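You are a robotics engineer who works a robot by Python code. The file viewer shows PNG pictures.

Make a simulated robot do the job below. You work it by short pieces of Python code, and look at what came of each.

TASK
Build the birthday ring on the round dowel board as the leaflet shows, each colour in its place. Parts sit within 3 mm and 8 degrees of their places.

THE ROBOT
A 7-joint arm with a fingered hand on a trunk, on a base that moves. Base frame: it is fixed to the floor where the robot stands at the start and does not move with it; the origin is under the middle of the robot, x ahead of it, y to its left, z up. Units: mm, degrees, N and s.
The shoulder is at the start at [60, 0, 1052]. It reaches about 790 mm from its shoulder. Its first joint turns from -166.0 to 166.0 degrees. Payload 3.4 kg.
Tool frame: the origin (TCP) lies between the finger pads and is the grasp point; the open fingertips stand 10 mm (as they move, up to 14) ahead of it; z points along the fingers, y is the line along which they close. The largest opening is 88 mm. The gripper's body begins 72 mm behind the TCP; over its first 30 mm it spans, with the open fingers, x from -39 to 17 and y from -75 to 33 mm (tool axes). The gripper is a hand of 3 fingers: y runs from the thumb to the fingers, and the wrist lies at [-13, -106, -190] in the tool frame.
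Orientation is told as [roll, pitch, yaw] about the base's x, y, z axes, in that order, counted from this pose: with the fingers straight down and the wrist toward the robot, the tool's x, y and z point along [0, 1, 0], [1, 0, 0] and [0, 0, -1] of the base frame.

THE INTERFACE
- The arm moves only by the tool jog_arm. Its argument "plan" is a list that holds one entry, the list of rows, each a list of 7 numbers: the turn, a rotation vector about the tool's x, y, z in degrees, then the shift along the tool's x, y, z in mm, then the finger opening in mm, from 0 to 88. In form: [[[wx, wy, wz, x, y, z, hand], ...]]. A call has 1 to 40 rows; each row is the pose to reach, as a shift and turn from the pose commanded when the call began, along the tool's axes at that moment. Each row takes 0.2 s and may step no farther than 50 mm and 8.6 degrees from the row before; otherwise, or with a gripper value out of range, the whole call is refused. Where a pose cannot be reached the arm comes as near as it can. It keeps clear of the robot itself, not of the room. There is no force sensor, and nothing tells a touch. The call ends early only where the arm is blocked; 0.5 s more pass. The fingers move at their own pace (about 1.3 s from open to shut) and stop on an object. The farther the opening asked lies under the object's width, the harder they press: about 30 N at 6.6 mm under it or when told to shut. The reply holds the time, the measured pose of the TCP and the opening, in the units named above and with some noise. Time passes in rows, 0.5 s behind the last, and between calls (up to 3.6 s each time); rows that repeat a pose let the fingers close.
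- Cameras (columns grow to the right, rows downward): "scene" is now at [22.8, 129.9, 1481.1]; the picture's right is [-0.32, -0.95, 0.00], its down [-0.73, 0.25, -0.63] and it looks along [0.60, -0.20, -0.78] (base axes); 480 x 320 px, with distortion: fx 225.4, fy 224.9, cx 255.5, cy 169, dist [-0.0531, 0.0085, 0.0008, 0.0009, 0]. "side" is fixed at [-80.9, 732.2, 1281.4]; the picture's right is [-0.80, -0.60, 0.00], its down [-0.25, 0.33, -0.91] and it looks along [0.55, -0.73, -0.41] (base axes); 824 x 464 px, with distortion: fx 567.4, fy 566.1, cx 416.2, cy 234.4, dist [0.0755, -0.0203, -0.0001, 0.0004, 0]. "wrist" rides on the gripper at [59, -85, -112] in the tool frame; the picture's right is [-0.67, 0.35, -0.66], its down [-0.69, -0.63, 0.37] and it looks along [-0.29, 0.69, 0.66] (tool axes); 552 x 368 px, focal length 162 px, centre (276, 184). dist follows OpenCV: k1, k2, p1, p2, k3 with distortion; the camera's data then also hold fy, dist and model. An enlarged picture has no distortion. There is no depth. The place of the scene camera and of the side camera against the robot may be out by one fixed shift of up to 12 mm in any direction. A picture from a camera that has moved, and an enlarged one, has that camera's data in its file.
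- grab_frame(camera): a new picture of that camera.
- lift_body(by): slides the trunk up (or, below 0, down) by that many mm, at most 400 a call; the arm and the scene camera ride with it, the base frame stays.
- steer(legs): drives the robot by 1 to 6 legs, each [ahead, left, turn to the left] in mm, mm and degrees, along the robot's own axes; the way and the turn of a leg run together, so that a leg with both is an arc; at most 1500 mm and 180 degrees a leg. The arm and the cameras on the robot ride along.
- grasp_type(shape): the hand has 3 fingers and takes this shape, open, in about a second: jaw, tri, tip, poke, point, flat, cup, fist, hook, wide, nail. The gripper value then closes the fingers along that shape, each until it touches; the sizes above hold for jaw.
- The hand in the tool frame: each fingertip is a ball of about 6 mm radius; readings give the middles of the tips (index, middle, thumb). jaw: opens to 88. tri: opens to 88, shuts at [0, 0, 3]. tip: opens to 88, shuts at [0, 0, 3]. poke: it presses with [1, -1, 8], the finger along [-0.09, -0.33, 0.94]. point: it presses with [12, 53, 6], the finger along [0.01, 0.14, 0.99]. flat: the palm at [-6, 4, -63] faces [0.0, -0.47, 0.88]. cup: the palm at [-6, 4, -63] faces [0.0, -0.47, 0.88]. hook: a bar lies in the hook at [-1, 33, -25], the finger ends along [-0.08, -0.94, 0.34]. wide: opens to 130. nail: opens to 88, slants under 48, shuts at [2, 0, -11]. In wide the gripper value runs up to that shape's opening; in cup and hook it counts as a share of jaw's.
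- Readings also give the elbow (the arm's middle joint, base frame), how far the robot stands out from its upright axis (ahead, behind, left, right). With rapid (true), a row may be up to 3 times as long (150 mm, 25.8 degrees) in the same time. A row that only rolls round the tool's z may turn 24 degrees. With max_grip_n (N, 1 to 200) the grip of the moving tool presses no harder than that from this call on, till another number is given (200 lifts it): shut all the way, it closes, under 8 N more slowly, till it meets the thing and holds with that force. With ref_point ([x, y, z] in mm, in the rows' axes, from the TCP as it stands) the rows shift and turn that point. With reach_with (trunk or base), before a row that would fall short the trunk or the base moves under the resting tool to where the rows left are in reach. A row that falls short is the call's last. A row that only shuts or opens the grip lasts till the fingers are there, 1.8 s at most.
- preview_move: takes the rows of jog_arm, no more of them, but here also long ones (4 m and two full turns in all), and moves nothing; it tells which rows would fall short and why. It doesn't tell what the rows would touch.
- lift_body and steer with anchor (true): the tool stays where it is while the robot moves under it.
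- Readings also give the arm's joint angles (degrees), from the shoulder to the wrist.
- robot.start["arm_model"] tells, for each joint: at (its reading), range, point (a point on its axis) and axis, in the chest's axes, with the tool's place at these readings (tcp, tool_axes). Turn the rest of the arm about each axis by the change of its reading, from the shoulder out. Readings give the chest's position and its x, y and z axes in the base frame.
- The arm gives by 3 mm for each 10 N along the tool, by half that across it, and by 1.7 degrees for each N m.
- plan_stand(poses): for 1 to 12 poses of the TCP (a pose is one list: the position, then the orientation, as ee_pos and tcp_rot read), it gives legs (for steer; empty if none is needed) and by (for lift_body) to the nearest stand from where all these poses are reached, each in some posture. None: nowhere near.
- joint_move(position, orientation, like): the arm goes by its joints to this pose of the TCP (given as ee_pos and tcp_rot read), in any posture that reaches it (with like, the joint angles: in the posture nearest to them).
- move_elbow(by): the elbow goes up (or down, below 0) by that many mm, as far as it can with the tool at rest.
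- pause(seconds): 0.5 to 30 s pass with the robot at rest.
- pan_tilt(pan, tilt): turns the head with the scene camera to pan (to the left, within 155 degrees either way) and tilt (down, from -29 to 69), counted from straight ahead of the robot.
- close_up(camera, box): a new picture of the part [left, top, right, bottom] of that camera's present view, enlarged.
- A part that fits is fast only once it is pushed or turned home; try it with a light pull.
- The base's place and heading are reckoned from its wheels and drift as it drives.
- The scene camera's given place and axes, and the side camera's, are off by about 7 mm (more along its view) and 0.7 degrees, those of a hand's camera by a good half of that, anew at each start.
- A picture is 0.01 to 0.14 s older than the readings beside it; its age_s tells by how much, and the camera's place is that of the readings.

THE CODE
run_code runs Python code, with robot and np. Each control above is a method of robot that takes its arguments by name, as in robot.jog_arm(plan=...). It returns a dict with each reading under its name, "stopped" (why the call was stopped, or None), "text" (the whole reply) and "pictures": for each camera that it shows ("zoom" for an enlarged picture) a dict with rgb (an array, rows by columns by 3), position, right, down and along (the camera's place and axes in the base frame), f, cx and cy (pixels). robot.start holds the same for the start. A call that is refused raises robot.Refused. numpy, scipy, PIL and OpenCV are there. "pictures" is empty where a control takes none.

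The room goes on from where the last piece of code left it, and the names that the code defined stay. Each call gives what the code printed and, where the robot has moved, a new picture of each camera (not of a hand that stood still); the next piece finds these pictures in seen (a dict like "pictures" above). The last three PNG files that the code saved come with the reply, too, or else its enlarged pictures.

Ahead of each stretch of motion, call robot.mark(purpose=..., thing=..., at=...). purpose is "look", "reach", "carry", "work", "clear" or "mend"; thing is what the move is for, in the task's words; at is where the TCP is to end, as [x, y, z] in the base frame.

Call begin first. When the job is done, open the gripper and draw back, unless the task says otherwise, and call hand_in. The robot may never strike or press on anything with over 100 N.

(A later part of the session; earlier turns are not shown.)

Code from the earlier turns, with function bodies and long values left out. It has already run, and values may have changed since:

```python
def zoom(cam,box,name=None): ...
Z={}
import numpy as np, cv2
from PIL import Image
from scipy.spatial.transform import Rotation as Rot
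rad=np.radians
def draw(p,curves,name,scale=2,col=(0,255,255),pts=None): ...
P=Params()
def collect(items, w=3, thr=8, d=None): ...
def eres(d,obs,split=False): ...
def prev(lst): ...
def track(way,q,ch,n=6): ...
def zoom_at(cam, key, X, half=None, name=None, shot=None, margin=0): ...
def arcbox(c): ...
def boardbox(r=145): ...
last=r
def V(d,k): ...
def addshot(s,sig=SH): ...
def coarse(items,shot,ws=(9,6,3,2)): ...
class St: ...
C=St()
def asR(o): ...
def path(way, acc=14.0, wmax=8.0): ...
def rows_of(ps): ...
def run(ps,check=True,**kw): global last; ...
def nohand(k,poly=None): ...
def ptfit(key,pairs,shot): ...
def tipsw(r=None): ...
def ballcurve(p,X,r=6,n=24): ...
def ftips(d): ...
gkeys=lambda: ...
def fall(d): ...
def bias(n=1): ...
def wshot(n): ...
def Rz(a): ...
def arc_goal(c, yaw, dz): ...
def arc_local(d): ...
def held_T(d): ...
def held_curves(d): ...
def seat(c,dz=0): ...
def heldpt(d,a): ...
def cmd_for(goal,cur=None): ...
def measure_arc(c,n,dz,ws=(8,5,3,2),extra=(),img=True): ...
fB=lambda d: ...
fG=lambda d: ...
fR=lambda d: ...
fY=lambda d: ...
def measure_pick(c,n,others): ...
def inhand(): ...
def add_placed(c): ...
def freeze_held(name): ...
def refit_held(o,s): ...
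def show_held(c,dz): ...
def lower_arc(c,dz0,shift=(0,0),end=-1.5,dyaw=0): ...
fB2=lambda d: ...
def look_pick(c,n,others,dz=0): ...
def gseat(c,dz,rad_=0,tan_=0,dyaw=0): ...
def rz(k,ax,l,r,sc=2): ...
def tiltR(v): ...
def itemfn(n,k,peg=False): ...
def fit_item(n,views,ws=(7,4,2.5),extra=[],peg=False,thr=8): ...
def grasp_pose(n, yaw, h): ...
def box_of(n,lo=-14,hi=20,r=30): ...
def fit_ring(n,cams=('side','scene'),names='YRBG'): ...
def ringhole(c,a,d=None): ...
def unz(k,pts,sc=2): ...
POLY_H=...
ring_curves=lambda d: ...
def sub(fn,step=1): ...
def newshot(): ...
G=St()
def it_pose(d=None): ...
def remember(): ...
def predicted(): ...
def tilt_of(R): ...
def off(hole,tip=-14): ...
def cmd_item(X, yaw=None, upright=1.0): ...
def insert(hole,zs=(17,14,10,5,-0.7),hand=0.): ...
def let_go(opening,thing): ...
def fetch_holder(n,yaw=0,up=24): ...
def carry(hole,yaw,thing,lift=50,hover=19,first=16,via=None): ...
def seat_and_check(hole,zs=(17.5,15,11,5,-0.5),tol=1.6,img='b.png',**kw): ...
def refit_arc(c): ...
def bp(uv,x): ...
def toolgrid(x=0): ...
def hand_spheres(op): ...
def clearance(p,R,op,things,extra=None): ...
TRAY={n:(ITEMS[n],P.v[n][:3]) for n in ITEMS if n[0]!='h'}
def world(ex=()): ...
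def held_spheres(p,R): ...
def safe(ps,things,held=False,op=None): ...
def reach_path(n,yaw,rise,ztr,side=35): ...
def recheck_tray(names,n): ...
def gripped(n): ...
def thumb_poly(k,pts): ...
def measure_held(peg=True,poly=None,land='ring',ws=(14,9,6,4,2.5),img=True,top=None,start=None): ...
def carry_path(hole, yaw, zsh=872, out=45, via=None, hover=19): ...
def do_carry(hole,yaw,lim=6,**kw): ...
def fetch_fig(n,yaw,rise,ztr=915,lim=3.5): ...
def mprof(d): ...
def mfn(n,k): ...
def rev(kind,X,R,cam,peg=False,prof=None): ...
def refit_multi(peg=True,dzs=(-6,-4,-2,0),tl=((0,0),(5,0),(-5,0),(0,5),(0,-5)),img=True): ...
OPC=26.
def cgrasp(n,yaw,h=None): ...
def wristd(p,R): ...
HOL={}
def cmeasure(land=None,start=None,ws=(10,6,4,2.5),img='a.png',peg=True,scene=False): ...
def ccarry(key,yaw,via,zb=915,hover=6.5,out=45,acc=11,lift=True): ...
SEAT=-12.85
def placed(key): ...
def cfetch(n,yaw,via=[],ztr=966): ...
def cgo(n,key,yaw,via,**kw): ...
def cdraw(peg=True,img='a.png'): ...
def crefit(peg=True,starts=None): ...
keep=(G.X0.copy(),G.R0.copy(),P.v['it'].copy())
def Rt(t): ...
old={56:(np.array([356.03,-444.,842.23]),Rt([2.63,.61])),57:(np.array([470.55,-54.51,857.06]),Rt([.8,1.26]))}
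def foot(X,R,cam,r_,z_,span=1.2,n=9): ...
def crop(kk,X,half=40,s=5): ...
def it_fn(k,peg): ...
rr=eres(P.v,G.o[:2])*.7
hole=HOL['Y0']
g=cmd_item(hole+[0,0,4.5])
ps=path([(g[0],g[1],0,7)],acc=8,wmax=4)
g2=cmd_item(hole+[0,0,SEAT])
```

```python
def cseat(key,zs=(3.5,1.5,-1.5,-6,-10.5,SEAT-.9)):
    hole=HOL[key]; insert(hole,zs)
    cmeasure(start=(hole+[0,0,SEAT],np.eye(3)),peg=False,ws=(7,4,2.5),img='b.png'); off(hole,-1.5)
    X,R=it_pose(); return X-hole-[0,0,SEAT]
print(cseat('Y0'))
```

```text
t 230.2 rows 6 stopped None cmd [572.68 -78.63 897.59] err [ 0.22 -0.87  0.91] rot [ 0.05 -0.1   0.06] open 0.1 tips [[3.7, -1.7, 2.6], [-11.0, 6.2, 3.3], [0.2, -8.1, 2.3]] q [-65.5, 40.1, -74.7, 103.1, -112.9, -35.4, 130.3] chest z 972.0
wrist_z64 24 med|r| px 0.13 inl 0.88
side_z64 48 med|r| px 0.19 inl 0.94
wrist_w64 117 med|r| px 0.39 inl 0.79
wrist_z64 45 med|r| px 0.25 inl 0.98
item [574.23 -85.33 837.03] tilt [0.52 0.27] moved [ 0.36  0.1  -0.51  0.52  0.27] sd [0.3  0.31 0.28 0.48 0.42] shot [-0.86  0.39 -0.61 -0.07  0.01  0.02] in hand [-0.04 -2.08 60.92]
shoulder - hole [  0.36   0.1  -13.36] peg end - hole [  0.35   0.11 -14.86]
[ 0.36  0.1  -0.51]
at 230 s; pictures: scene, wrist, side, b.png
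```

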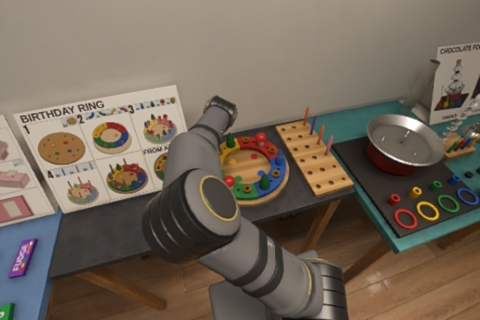

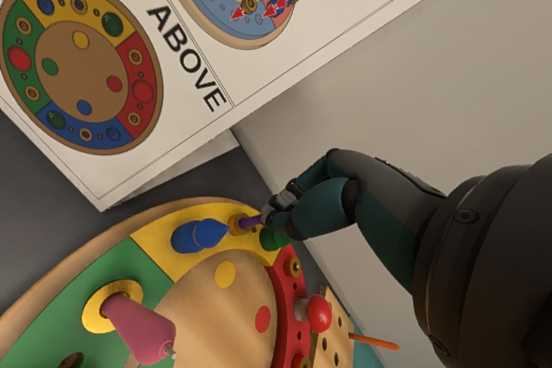

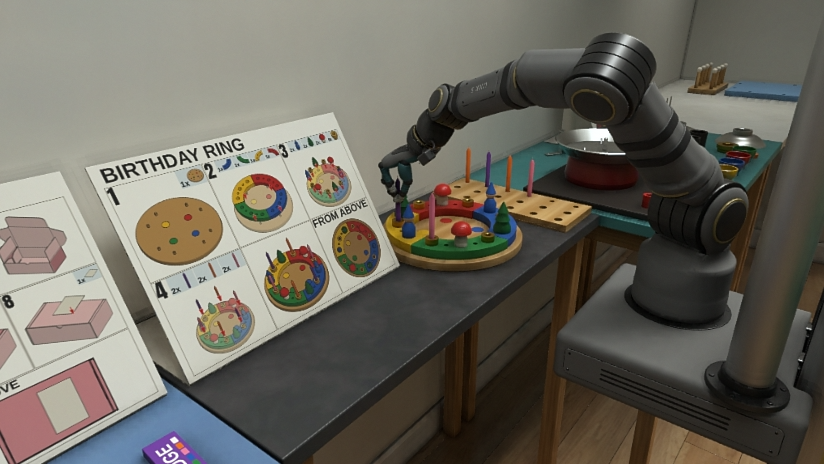

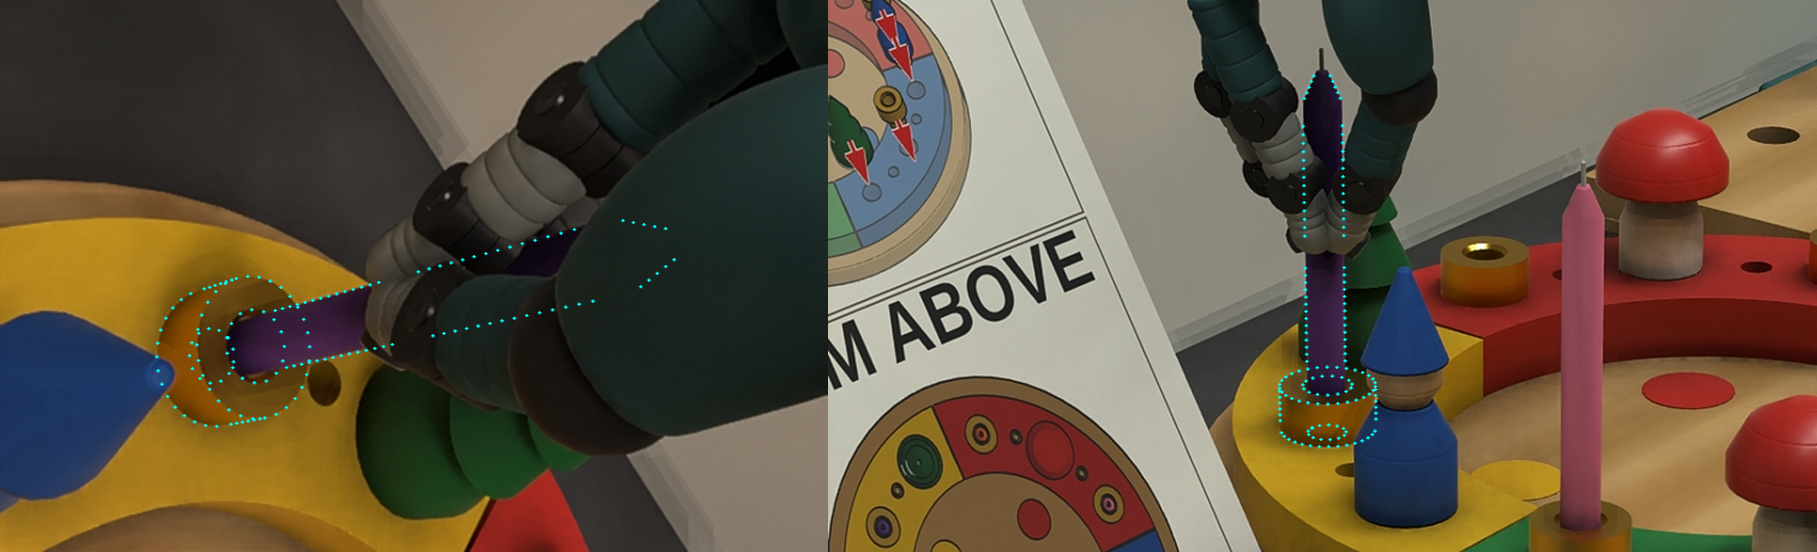

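```python
let_go(OPC,'purple candle'); placed('Y0')
INC=np.array([2.2,-.5])
def cinhand(n,img='b.png'):
    ks,kw='side_g'+n,'wrist_g'+n
    zoom_at('side',ks,np.array([C.p+[0,0,z] for z in(-65,70)]),margin=5); Z[kw]=zoom('wrist',[190,130,390,290])
    old=P.v[n].copy(); P.prior[n]=(old,np.array([.7,.7,.4,4,4]))
    its=[(ks,itemfn(n,ks,False),.6),(kw,itemfn(n,kw,False),.8,nohand(kw,POLY_H))]; res=[]
    for t in((0,0),(3,0),(-3,0),(0,3),(0,-3)):
        P.v[n]=np.r_[old[:3],t]
        for w in(7,4,2.5):
            o=collect(its,w,5); P.solve([n],lambda d:eres(d,o),loss='cauchy',nfev=5)
        res.append((int(np.sum(np.abs(eres(P.v,o))*.7<.8)),P.v[n].copy()))
    res.sort(key=lambda a:-a[0]); P.v[n]=res[0][1]; print(res[0][0],P.v[n],P.v[n]-old,'at tips',C.R.T@(P.v[n][:3]+tiltR(P.v[n])@[0,0,60]-C.p))
    A=draw(V(P.v,ks),itemfn(n,ks)(P.v),None,1.2); B=draw(V(P.v,kw),itemfn(n,kw)(P.v),None,1.5)
    Image.fromarray(np.hstack([A[:552],B[:552]])).save(img)
d=cfetch('c2',-15); cinhand('c2')
```

```text
t 231.5 rows 1 stopped None cmd [572.68 -78.63 897.59] err [ 0.52 -0.77 -0.69] rot [ 0.05 -0.1   0.06] open 27.8 tips [[5.5, 19.8, 2.8], [-8.8, 19.2, 3.7], [-0.2, -19.7, 2.1]] q [-65.5, 40.1, -74.6, 103.2, -112.8, -35.4, 130.2] chest z 971.9
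clearance 8kY0 8kY0 11kY0 17kY0 27kY0 63kY0 64B30 48B30 49B30 72B30 51c3 37c3 25c3 18c3 14c3 13c3
clearance 88wall 88wall 88wall 91wall 100wall 113wall 127wall 141wall 124c2 79c2 41c2 20c2 11c2 7c2 7c2 7c2
wrist 390.9998864807354 430.29113767096214
t 236.8 rows 17 stopped None cmd [ 469.5  -445.55  869.56] err [ 0.3  -1.15  0.44] rot [-0.12  0.34  0.1 ] open 5.3 tips [[5.2, 5.6, 3.0], [-8.4, 3.9, 2.1], [-1.5, -12.8, 2.1]] q [-5.5, 37.6, -63.1, 101.5, -102.6, -48.8, 102.2] chest z 971.7
elbow [240.2, -164.3, 1170.1]
middle-thumb 18.069310999592652 index-thumb 19.581879378650047
94 [ 469.04 -443.2   806.45    0.37   -1.36] [-0.31 -0.41 -0.11 -0.12 -1.59] at tips [ 1.41 -2.32  3.12]
at 237 s; pictures: scene, wrist, side, b.png
```

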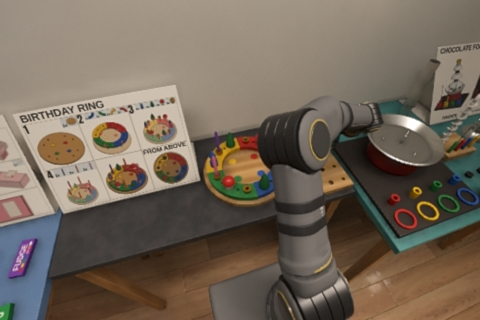

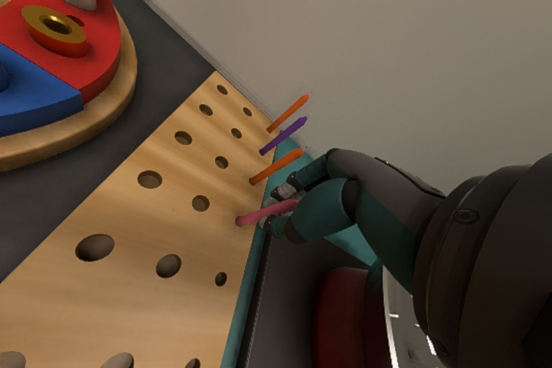

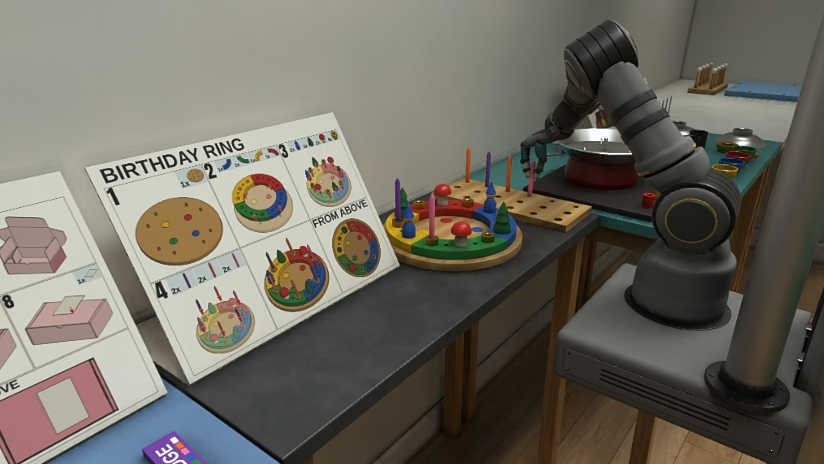

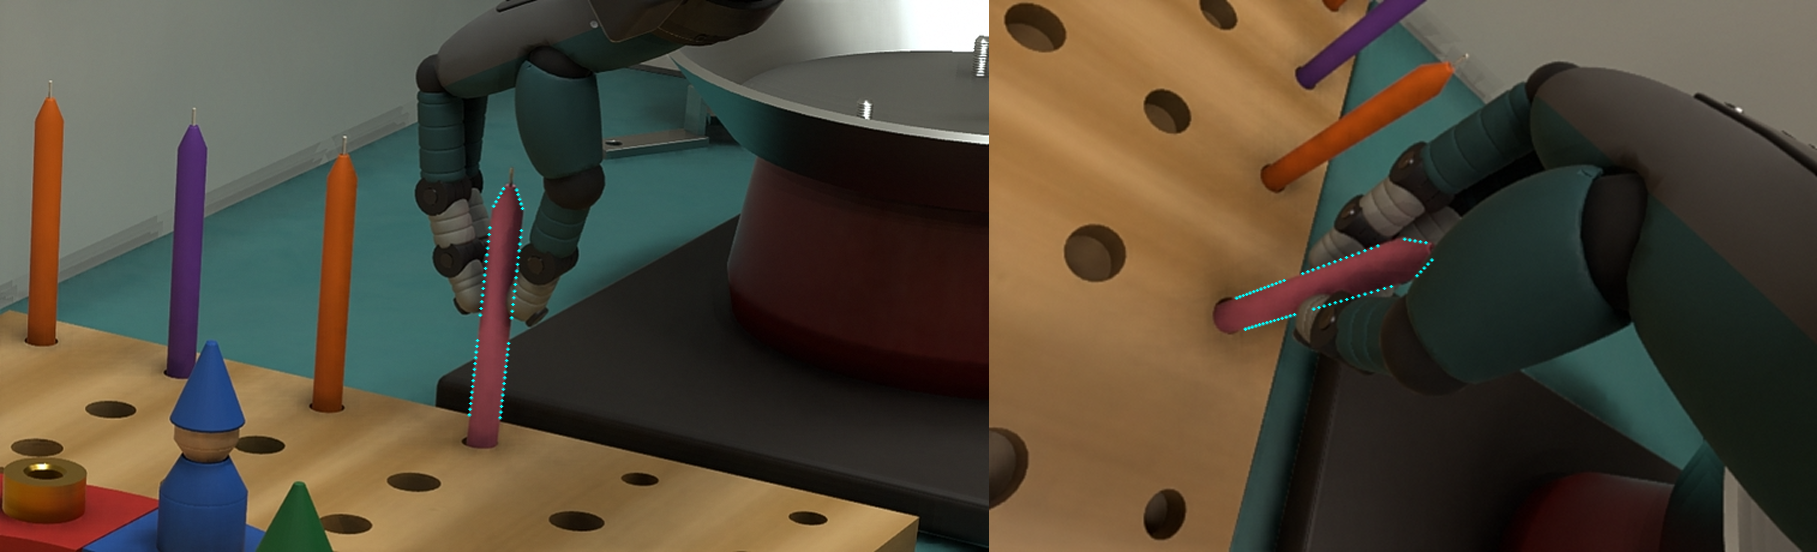

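```python
def ccarry(key,yaw,via,zb=915,hover=5.5,out=45,acc=11,lift=True):
    hole=HOL[key]; g=cmd_item(hole+[0,0,hover],yaw); dz=g[0][2]-(hole[2]+hover); zc=zb+dz
    way=[(C.p+[0,0,18],C.R,0,9),(np.r_[C.p[:2],C.p[2]+42],C.R,0,24,14),(np.r_[C.p[:2]+[0,out],max(zc-25,C.p[2]+60)],C.R,0,40,25)]+[(np.r_[v[:2],zc],v[2],0,45,v[3]) for v in via]
    way+=[(np.r_[g[0][:2],zc-(12 if zb>900 else 0)],g[1],0,45,25 if zb>900 else 14),(g[0]+[0,0,8],g[1],0,22,4),(g[0],g[1],0,9)]
    return g,path(way,acc=acc)
cgo('c2','R-30',5,[],zb=882)
```

```text
clearance 19c3 21c3 24c3 28c3 37c3 47c3 64B30 40B30 30R-30 23R-30
wrist 402.4100521405452 422.5913722647507
t 239.7 rows 12 stopped None cmd [ 525.7  -260.87  918.95] err [ 0.4   0.27 -2.05] rot [ 0.09  0.19 -0.3 ] open 4.1 tips [[3.2, 6.4, 4.0], [-8.7, 2.8, 0.7], [-1.5, -11.7, 2.0]] q [-39.1, 28.1, -72.1, 104.9, -116.6, -47.5, 114.2] chest z 971.8
elbow [190.7, -92.5, 1197.0]
wrist_z65 67 med|r| px 0.13 inl 1.00
side_z65 93 med|r| px 0.30 inl 0.78
wrist_w65 199 med|r| px 0.20 inl 0.90
wrist_z65 57 med|r| px 0.16 inl 0.93
item [ 519.6  -261.46  856.04] tilt [-2.47  4.08] moved [-3.59 -1.75  0.18 -2.48  4.08] sd [0.07 0.07 0.09 0.12 0.12] shot [-0.43  0.5  -1.08 -0.05 -0.11 -0.04] in hand [ 0.72 -4.79 63.02]
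shoulder - hole [-3.59 -1.75  5.68] peg end - hole [-3.7  -1.81  4.18]
at 240 s; pictures: scene, wrist, side, a.png
```

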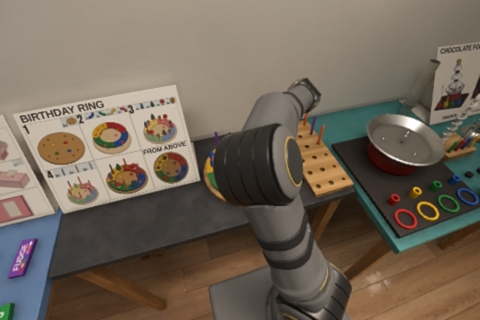

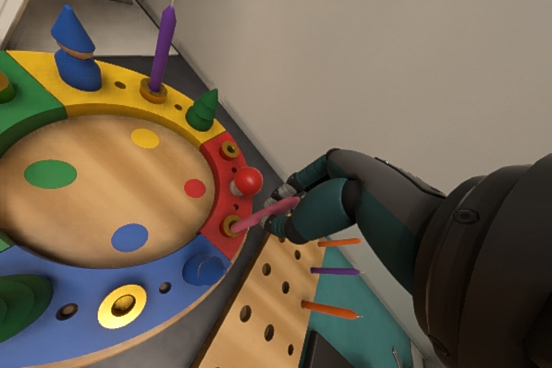

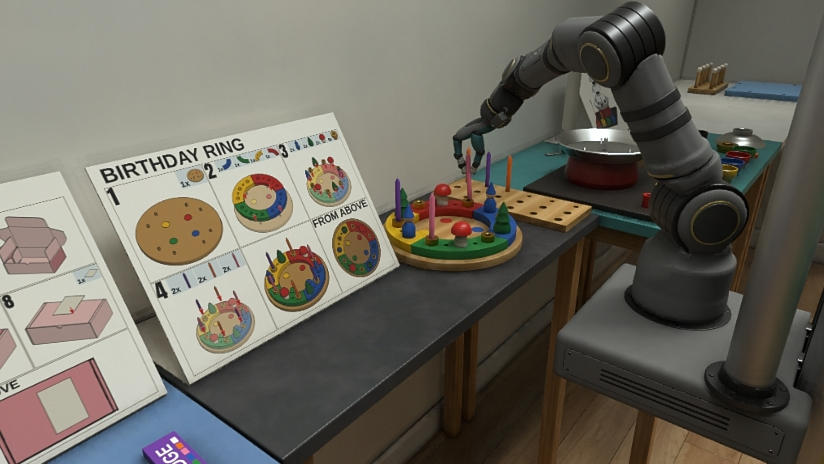

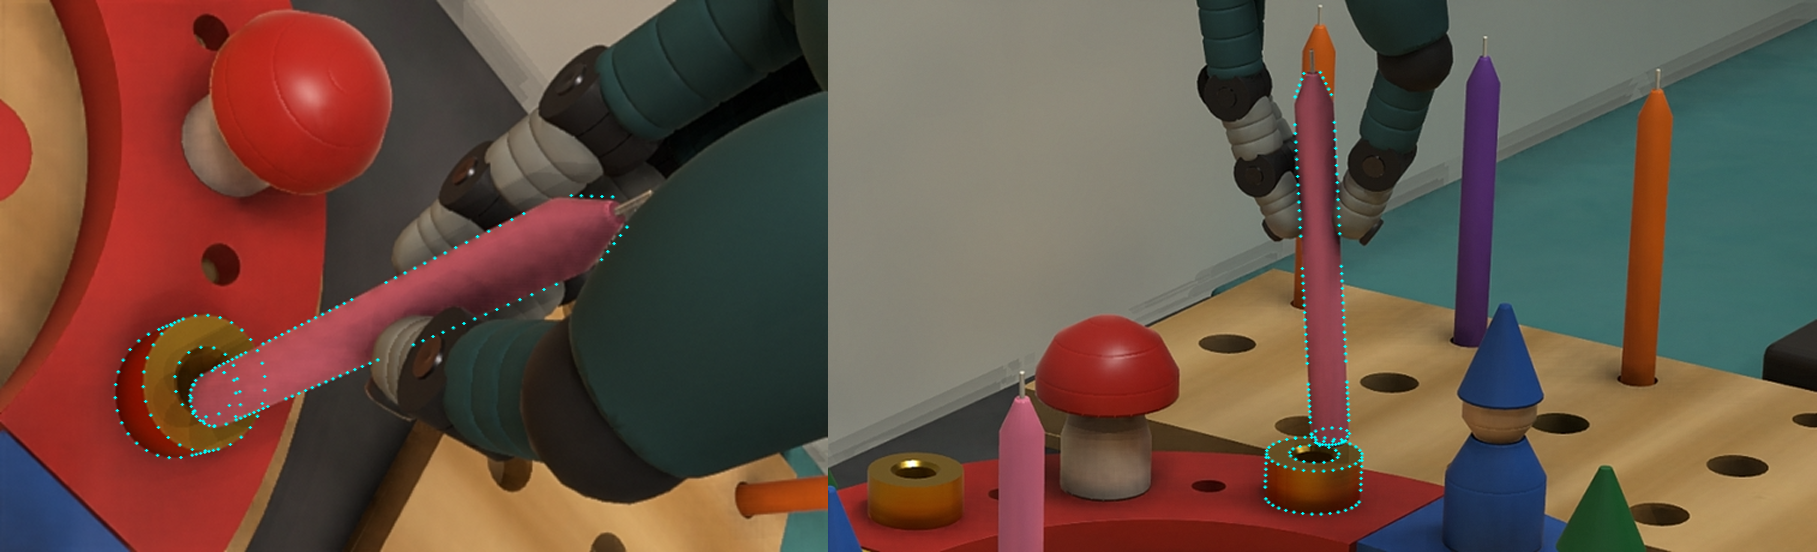

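```python
def calign(key,h=4.):
    hole=HOL[key]; g=cmd_item(hole+[0,0,h]); ps=path([(g[0],g[1],0,7)],acc=8,wmax=4)
    c=clearance(*cmd_item(hole+[0,0,SEAT]),OPC,world()); print(c); assert c[0]>5
    run(ps); cmeasure(ws=(7,4,2.5)); off(hole,-1.5)
    X,R=it_pose(); return np.linalg.norm((X-hole)[:2]),np.linalg.norm(tilt_of(R))
e,t=calign('R-30'); assert e<2.2 and t<2.5
print(cseat('R-30',zs=(3,1,-2,-6.5,-10.5,SEAT-.9)))
```

```text
(np.float64(19.510931103402182), 'B30')
t 240.4 rows 2 stopped None cmd [ 524.8  -261.85  917.51] err [ 0.7  -1.45 -0.11] rot [-0.22  0.25 -0.28] open 4.1 tips [[3.2, 6.4, 4.0], [-8.7, 2.8, 0.7], [-1.5, -11.7, 2.0]] q [-37.8, 24.6, -70.4, 108.4, -111.8, -44.8, 108.2] chest z 971.8
wrist_z66 67 med|r| px 0.24 inl 0.97
side_z66 93 med|r| px 0.27 inl 0.76
wrist_w66 204 med|r| px 0.23 inl 0.90
wrist_z66 61 med|r| px 0.18 inl 0.93
item [ 522.41 -261.12  854.93] tilt [-0.36  0.32] moved [-0.79 -1.4   0.57 -0.36  0.32] sd [0.08 0.08 0.09 0.12 0.12] shot [-0.12 -0.79  0.44 -0.08 -0.06  0.04] in hand [-0.59 -5.66 62.37]
shoulder - hole [-0.79 -1.4   4.57] peg end - hole [-0.8  -1.41  3.07]
t 241.9 rows 6 stopped None cmd [ 525.24 -260.84  899.2 ] err [-0.84 -1.46  1.4 ] rot [-0.23 -0.11 -0.26] open 4.2 tips [[3.2, 6.4, 4.0], [-8.7, 2.8, 0.7], [-1.5, -11.7, 2.0]] q [-35.5, 25.3, -67.4, 110.4, -107.3, -43.0, 103.6] chest z 971.8
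wrist_z67 39 med|r| px 0.15 inl 0.97
side_z67 64 med|r| px 0.13 inl 0.80
wrist_w67 190 med|r| px 0.26 inl 0.87
wrist_z67 57 med|r| px 0.19 inl 0.95
item [ 523.25 -259.76  837.42] tilt [ 0.37 -0.6 ] moved [ 0.05 -0.05 -0.09  0.37 -0.6 ] sd [0.15 0.15 0.19 0.17 0.15] shot [-0.42 -0.03  0.55 -0.07 -0.08 -0.02] in hand [-0.62 -5.56 61.57]
shoulder - hole [  0.05  -0.05 -12.94] peg end - hole [  0.07  -0.04 -14.44]
[ 0.05 -0.05 -0.09]
at 242 s; pictures: scene, wrist, side, a.png, b.png
```

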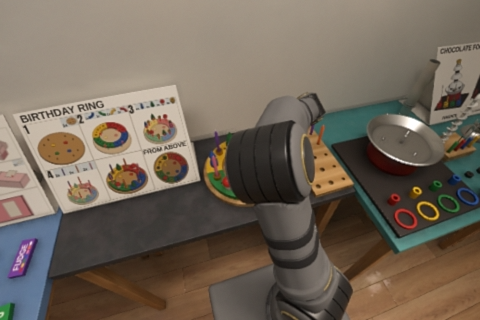

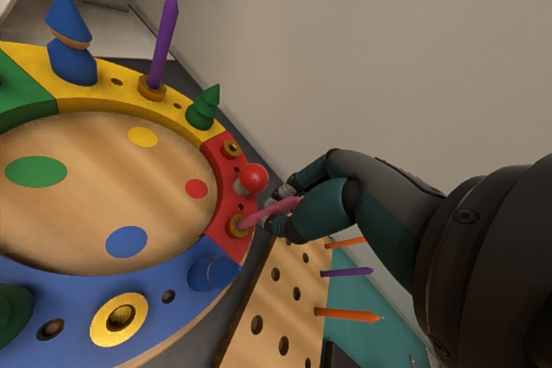

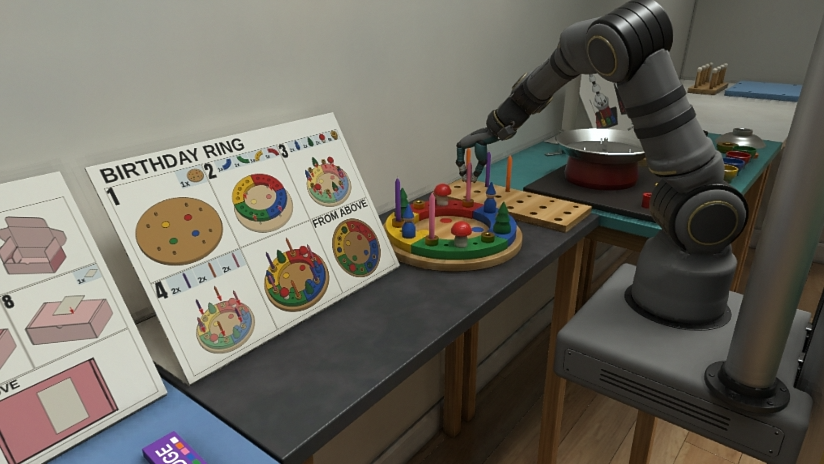

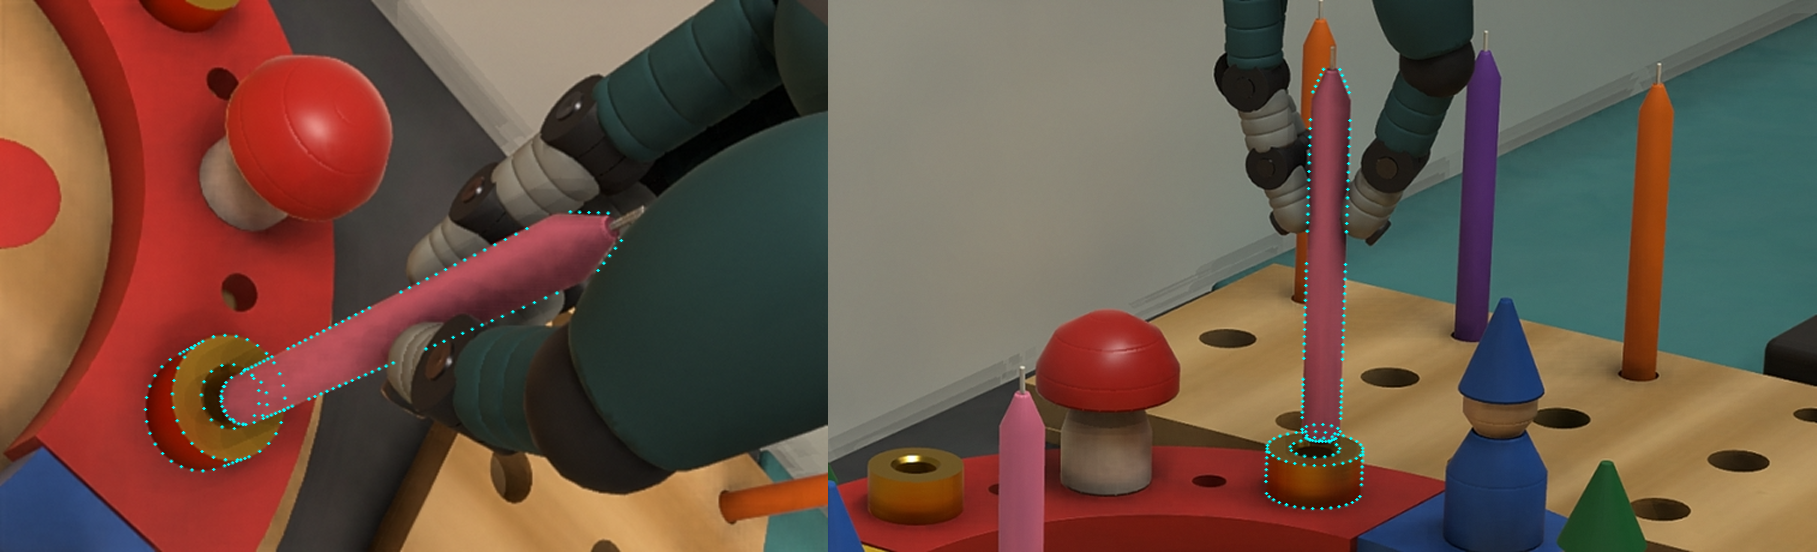

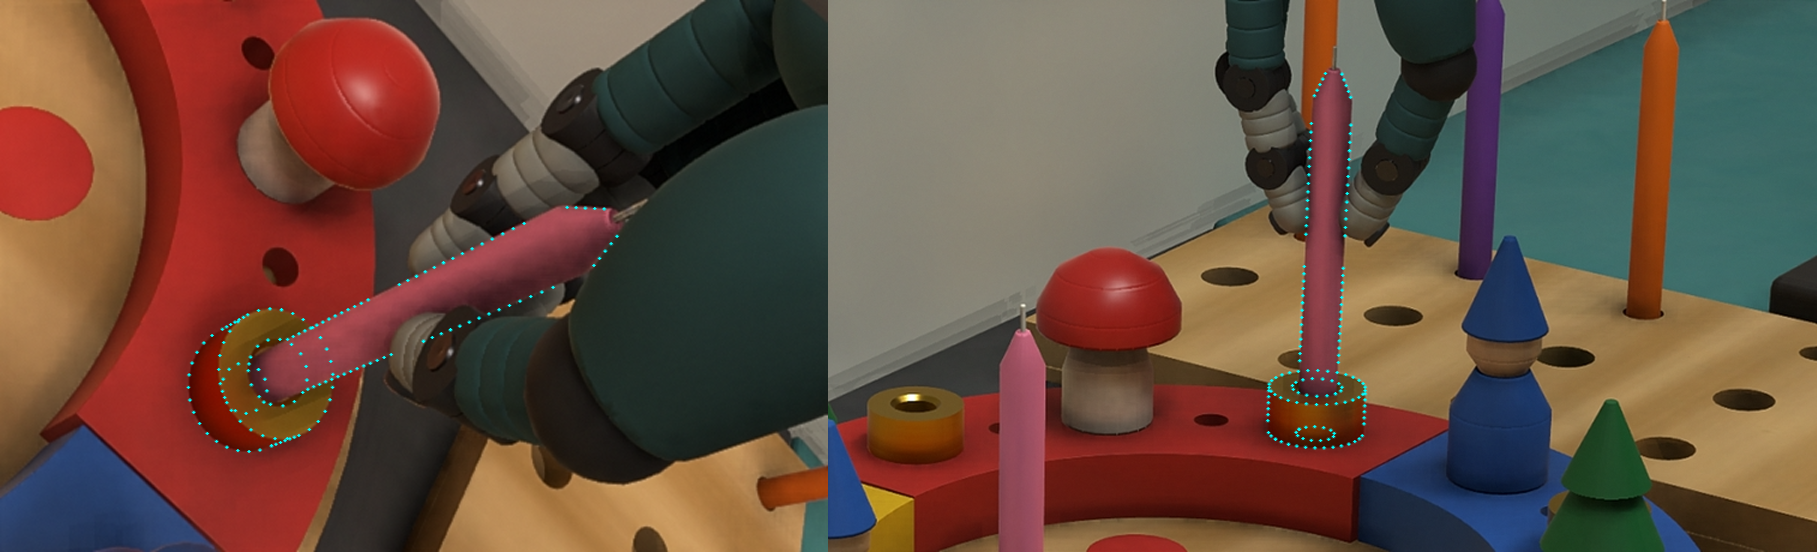

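```python
let_go(OPC,'pink candle'); placed('R-30')
def retray(names,n):
    zoom_at('side',f'side_t{n}',np.array([P.v[m][:3]+[0,0,z] for m in names for z in(-5,100)]),margin=9)
    for m in names:
        old=P.v[m].copy(); P.prior[m]=(old,np.array([.5,.5,.3,.4,.4])); o=fit_item(m,[f'side_t{n}','scene_ov'],ws=(4,2.5)); rr=eres(P.v,o)*.6
        print(m,P.v[m],'shift',P.v[m]-old,len(rr),'inl %.2f'%np.mean(abs(rr)<.8)); assert np.abs(P.v[m]-old).max()<1.3; TRAY[m]=('candle',P.v[m][:3].copy())
retray(['c3','c4'],'k3')
INC=np.array([2.0,-1.0])
d=cfetch('c3',-15); cinhand('c3')
t=np.array(last['fingertips']); assert 17<np.linalg.norm((t[0]-t[2])[:2])<21.5
cgo('c3','G30',25,[(440,-275,5,40)],out=40)
```

```text
t 243.3 rows 1 stopped None cmd [ 525.24 -260.84  899.2 ] err [ 0.16 -0.66  1.5 ] rot [-0.23 -0.11 -0.26] open 27.5 tips [[5.0, 19.5, 3.0], [-8.8, 18.4, 2.9], [0.3, -19.8, 2.1]] q [-35.3, 25.4, -67.3, 110.4, -107.2, -43.0, 103.5] chest z 971.7
c3 [ 526.37 -442.71  806.57    0.3     0.15] shift [ 0.19 -0.06 -0.12  0.04 -0.1 ] 132 inl 1.00
c4 [ 583.43 -442.76  806.61    0.2     0.24] shift [ 0.27  0.08  0.04  0.06 -0.12] 106 inl 0.98
clearance 6kR-30 6kR-30 9kR-30 22kR-30 48kR-30 60c4 40c4 26c4 18c4 14c4 12c4
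clearance 136wall 136wall 136wall 136wall 93c3 50c3 23c3 11c3 7c3 7c3 7c3
wrist 386.9456566396302 468.97610746582774
t 247.9 rows 12 stopped None cmd [ 526.97 -445.21  869.57] err [ 0.23 -1.69 -0.67] rot [-0.05  0.22  0.1 ] open 4.8 tips [[5.0, 7.6, 2.3], [-9.1, 1.1, 1.2], [-1.1, -8.9, 1.7]] q [-2.7, 46.3, -60.4, 88.1, -102.2, -50.5, 112.3] chest z 971.7
elbow [266.4, -172.3, 1140.4]
middle-thumb 12.806248474865697 index-thumb 17.59147520817967
99 [ 525.51 -444.12  806.65   -0.02    2.24] [-0.86 -1.42  0.08 -0.32  2.09] at tips [1.3  0.57 2.97]
clearance 19c4 21c4 24c4 30c4 41c4 64c4 75B30 43B30 28B30 31B30 15B-30 14B-30 31B-30 24G30
wrist 270.0476621547546 465.2361074567627
t 251.6 rows 16 stopped None cmd [ 396.92 -132.46  918.82] err [ 0.18 -0.94  0.88] rot [-0.07 -0.08 -0.  ] open 4.5 tips [[5.0, 7.6, 2.3], [-9.1, 1.1, 1.2], [-1.1, -8.9, 1.7]] q [-101.3, 38.2, -124.7, 138.7, -104.5, -60.4, 93.5] chest z 972.5
elbow [68.0, -2.8, 1188.8]
wrist_z68 71 med|r| px 0.29 inl 0.96
side_z68 91 med|r| px 0.29 inl 0.87
wrist_w68 248 med|r| px 0.30 inl 0.85
wrist_z68 59 med|r| px 0.23 inl 0.95
item [ 394.43 -131.01  856.93] tilt [-1.56 -0.15] moved [-2.55 -0.04  1.05 -1.56 -0.15] sd [0.06 0.06 0.11 0.08 0.08] shot [-1.06  0.01  0.23 -0.02 -0.02  0.02] in hand [ 1.73 -3.98 61.8 ]
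shoulder - hole [-2.55 -0.04  6.55] peg end - hole [-2.55 -0.08  5.05]
at 252 s; pictures: scene, wrist, side, b.png, a.png
```

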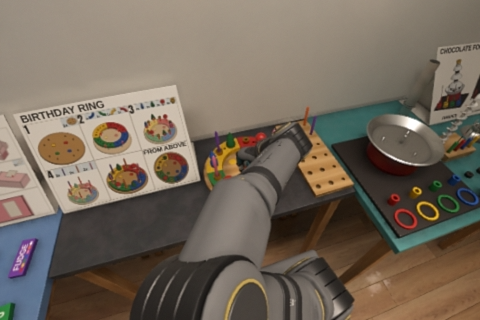

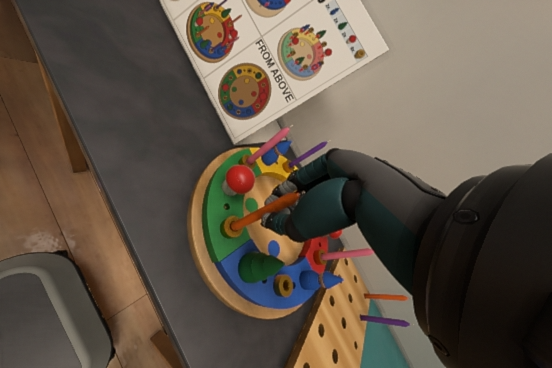

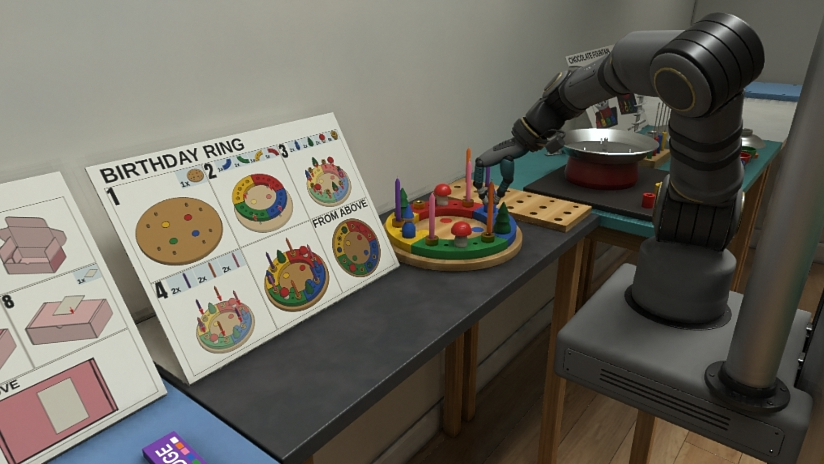

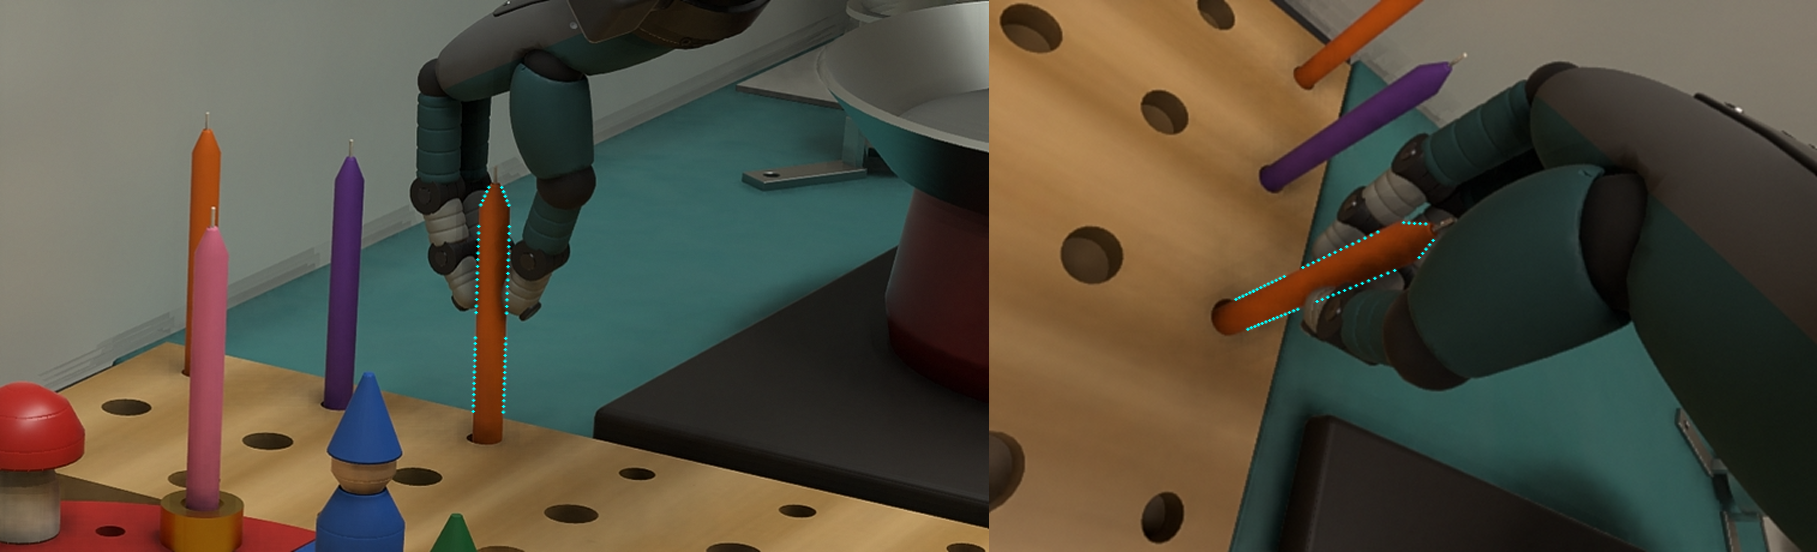

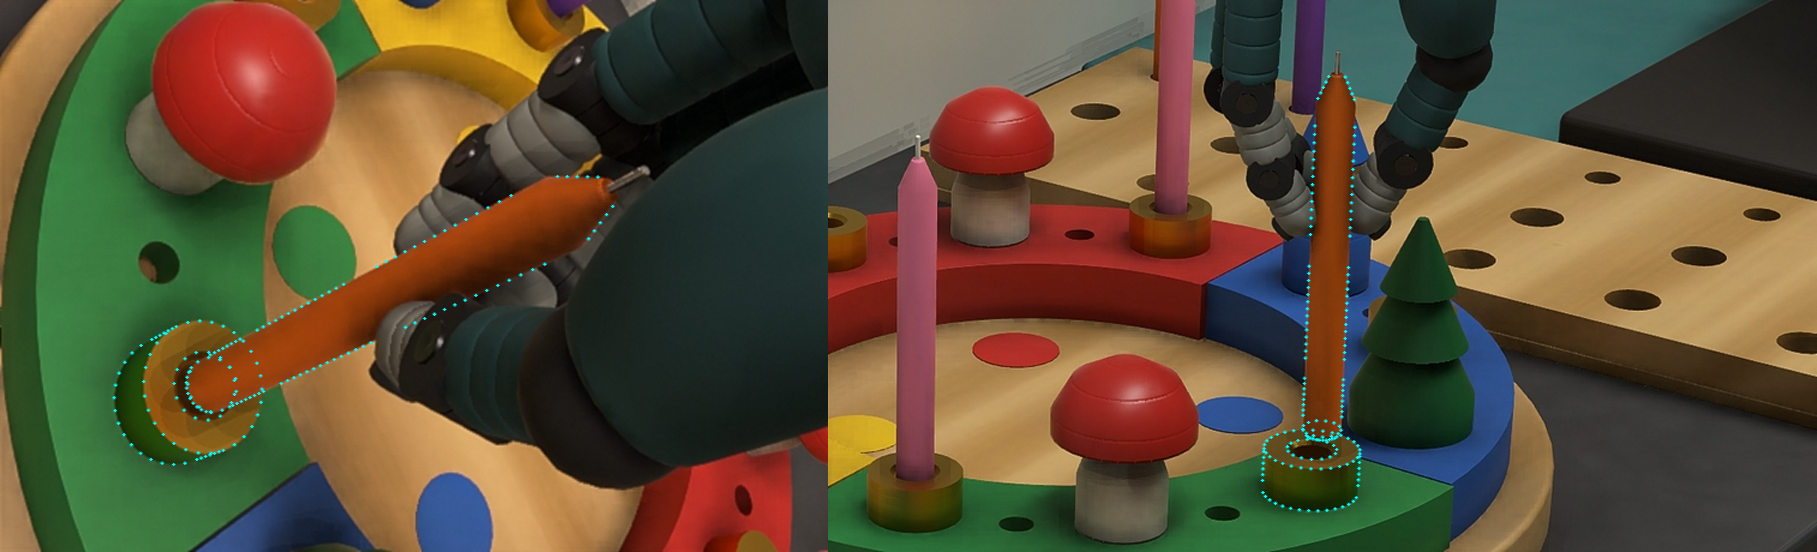

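```python
hole=HOL['G30']; g=cmd_item(hole+[0,0,SEAT]); print(clearance(*g,OPC,world()),wristd(*g))
print(cseat('G30',zs=(4.5,3,1,-2,-6.5,-10.5,SEAT-.9)))
```

```text
(np.float64(26.31718173485664), 'G0') 264.3521124787337
t 253.2 rows 7 stopped None cmd [ 399.64 -134.1   898.45] err [ 0.96 -0.8   1.75] rot [ 0.12 -0.19 -0.04] open 4.0 tips [[5.9, 7.1, 4.1], [-9.1, 1.1, 1.2], [0.4, -8.7, 2.3]] q [-98.4, 33.6, -120.4, 139.8, -101.6, -57.0, 89.3] chest z 972.6
wrist_z69 43 med|r| px 0.22 inl 0.95
side_z69 64 med|r| px 0.20 inl 0.95
wrist_w69 234 med|r| px 0.35 inl 0.84
wrist_z69 57 med|r| px 0.25 inl 0.93
item [ 397.16 -130.67  837.3 ] tilt [0.71 0.65] moved [ 0.18  0.3  -0.24  0.71  0.65] sd [0.11 0.09 0.19 0.11 0.1 ] shot [-0.47 -0.74 -0.58 -0.08  0.02  0.01] in hand [ 1.95 -3.66 61.16]
shoulder - hole [  0.18   0.3  -13.09] peg end - hole [  0.16   0.32 -14.59]
[ 0.18  0.3  -0.24]
at 253 s; pictures: scene, wrist, side, b.png
```

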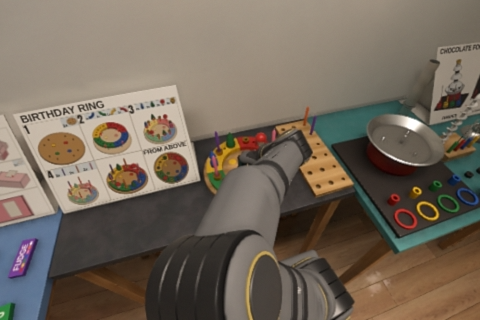

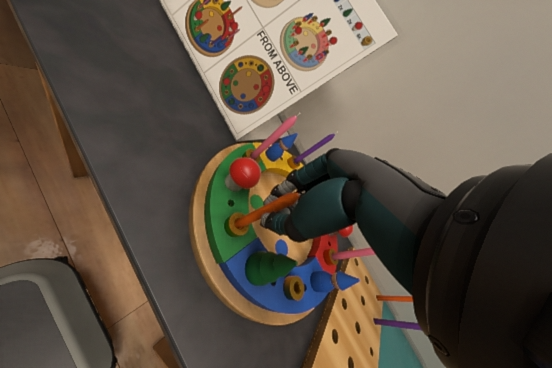

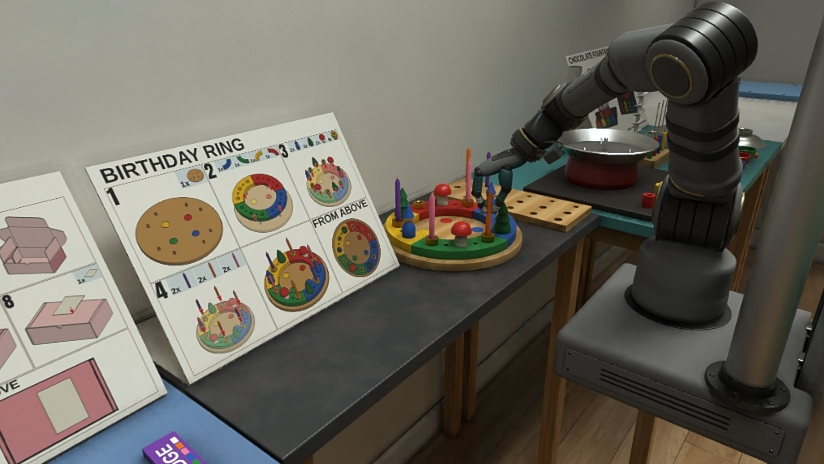

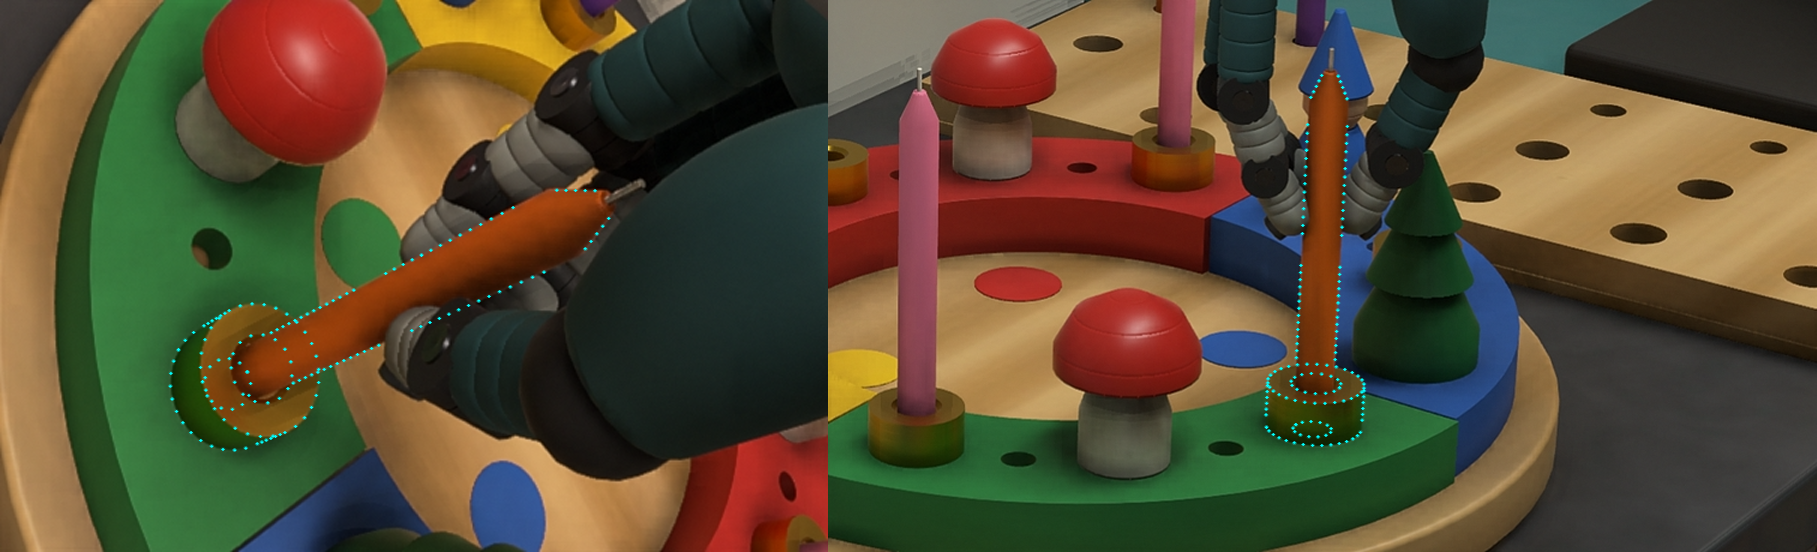

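```python
let_go(OPC,'orange candle'); placed('G30')
INC=np.array([2.0,-.8])
d=cfetch('c4',-18,via=[(490,-310,0,50)],ztr=968); cinhand('c4')
t=np.array(last['fingertips']); assert 16.5<np.linalg.norm((t[0]-t[2])[:2])<21.5
cgo('c4','B0',15,[(432,-315,8,50)],out=35,zb=882)
```

```text
t 254.6 rows 1 stopped None cmd [ 399.64 -134.1   898.45] err [-0.54 -1.7  -0.25] rot [ 0.12 -0.19 -0.04] open 26.0 tips [[5.5, 17.5, 3.3], [-9.1, 18.6, 2.6], [0.1, -19.7, 2.0]] q [-98.5, 33.6, -120.5, 140.1, -101.5, -57.0, 89.0] chest z 972.5
clearance 7kG30 7kG30 10kG30 23kG30 49kG30 47kR-30 35kR-30 38kR-30 70kR-30 67c5 41c5 27c5 19c5 16c5 14c5
clearance 260wall 260wall 260wall 246wall 225wall 203wall 172c4 125c4 81c4 44c4 22c4 11c4 7c4 7c4 7c4
wrist 268.5854587446497 510.6057992413842
t 259.9 rows 16 stopped None cmd [ 583.82 -445.12  869.61] err [ 1.38 -0.78 -0.11] rot [-0.1   0.03  0.  ] open 3.5 tips [[5.1, 4.8, 4.3], [-9.3, 3.6, 2.5], [-0.4, -10.2, 2.0]] q [-0.1, 55.3, -59.7, 72.5, -103.8, -50.6, 127.2] chest z 971.9
elbow [294.9, -178.2, 1106.3]
middle-thumb 16.42102311063473 index-thumb 15.976545308670458
89 [ 582.91 -443.56  806.16    2.25    1.76] [-0.52 -0.81 -0.45  2.04  1.52] at tips [-0.47  1.13  3.52]
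Traceback (most recent call last):
  File "code104", line 4, in <module>
    t=np.array(last['fingertips']); assert 16.5<np.linalg.norm((t[0]-t[2])[:2])<21.5
                                           ^^^^^^^^^^^^^^^^^^^^^^^^^^^^^^^^^^^^^^^^^
AssertionError
at 260 s; pictures: scene, wrist, side, b.png
```

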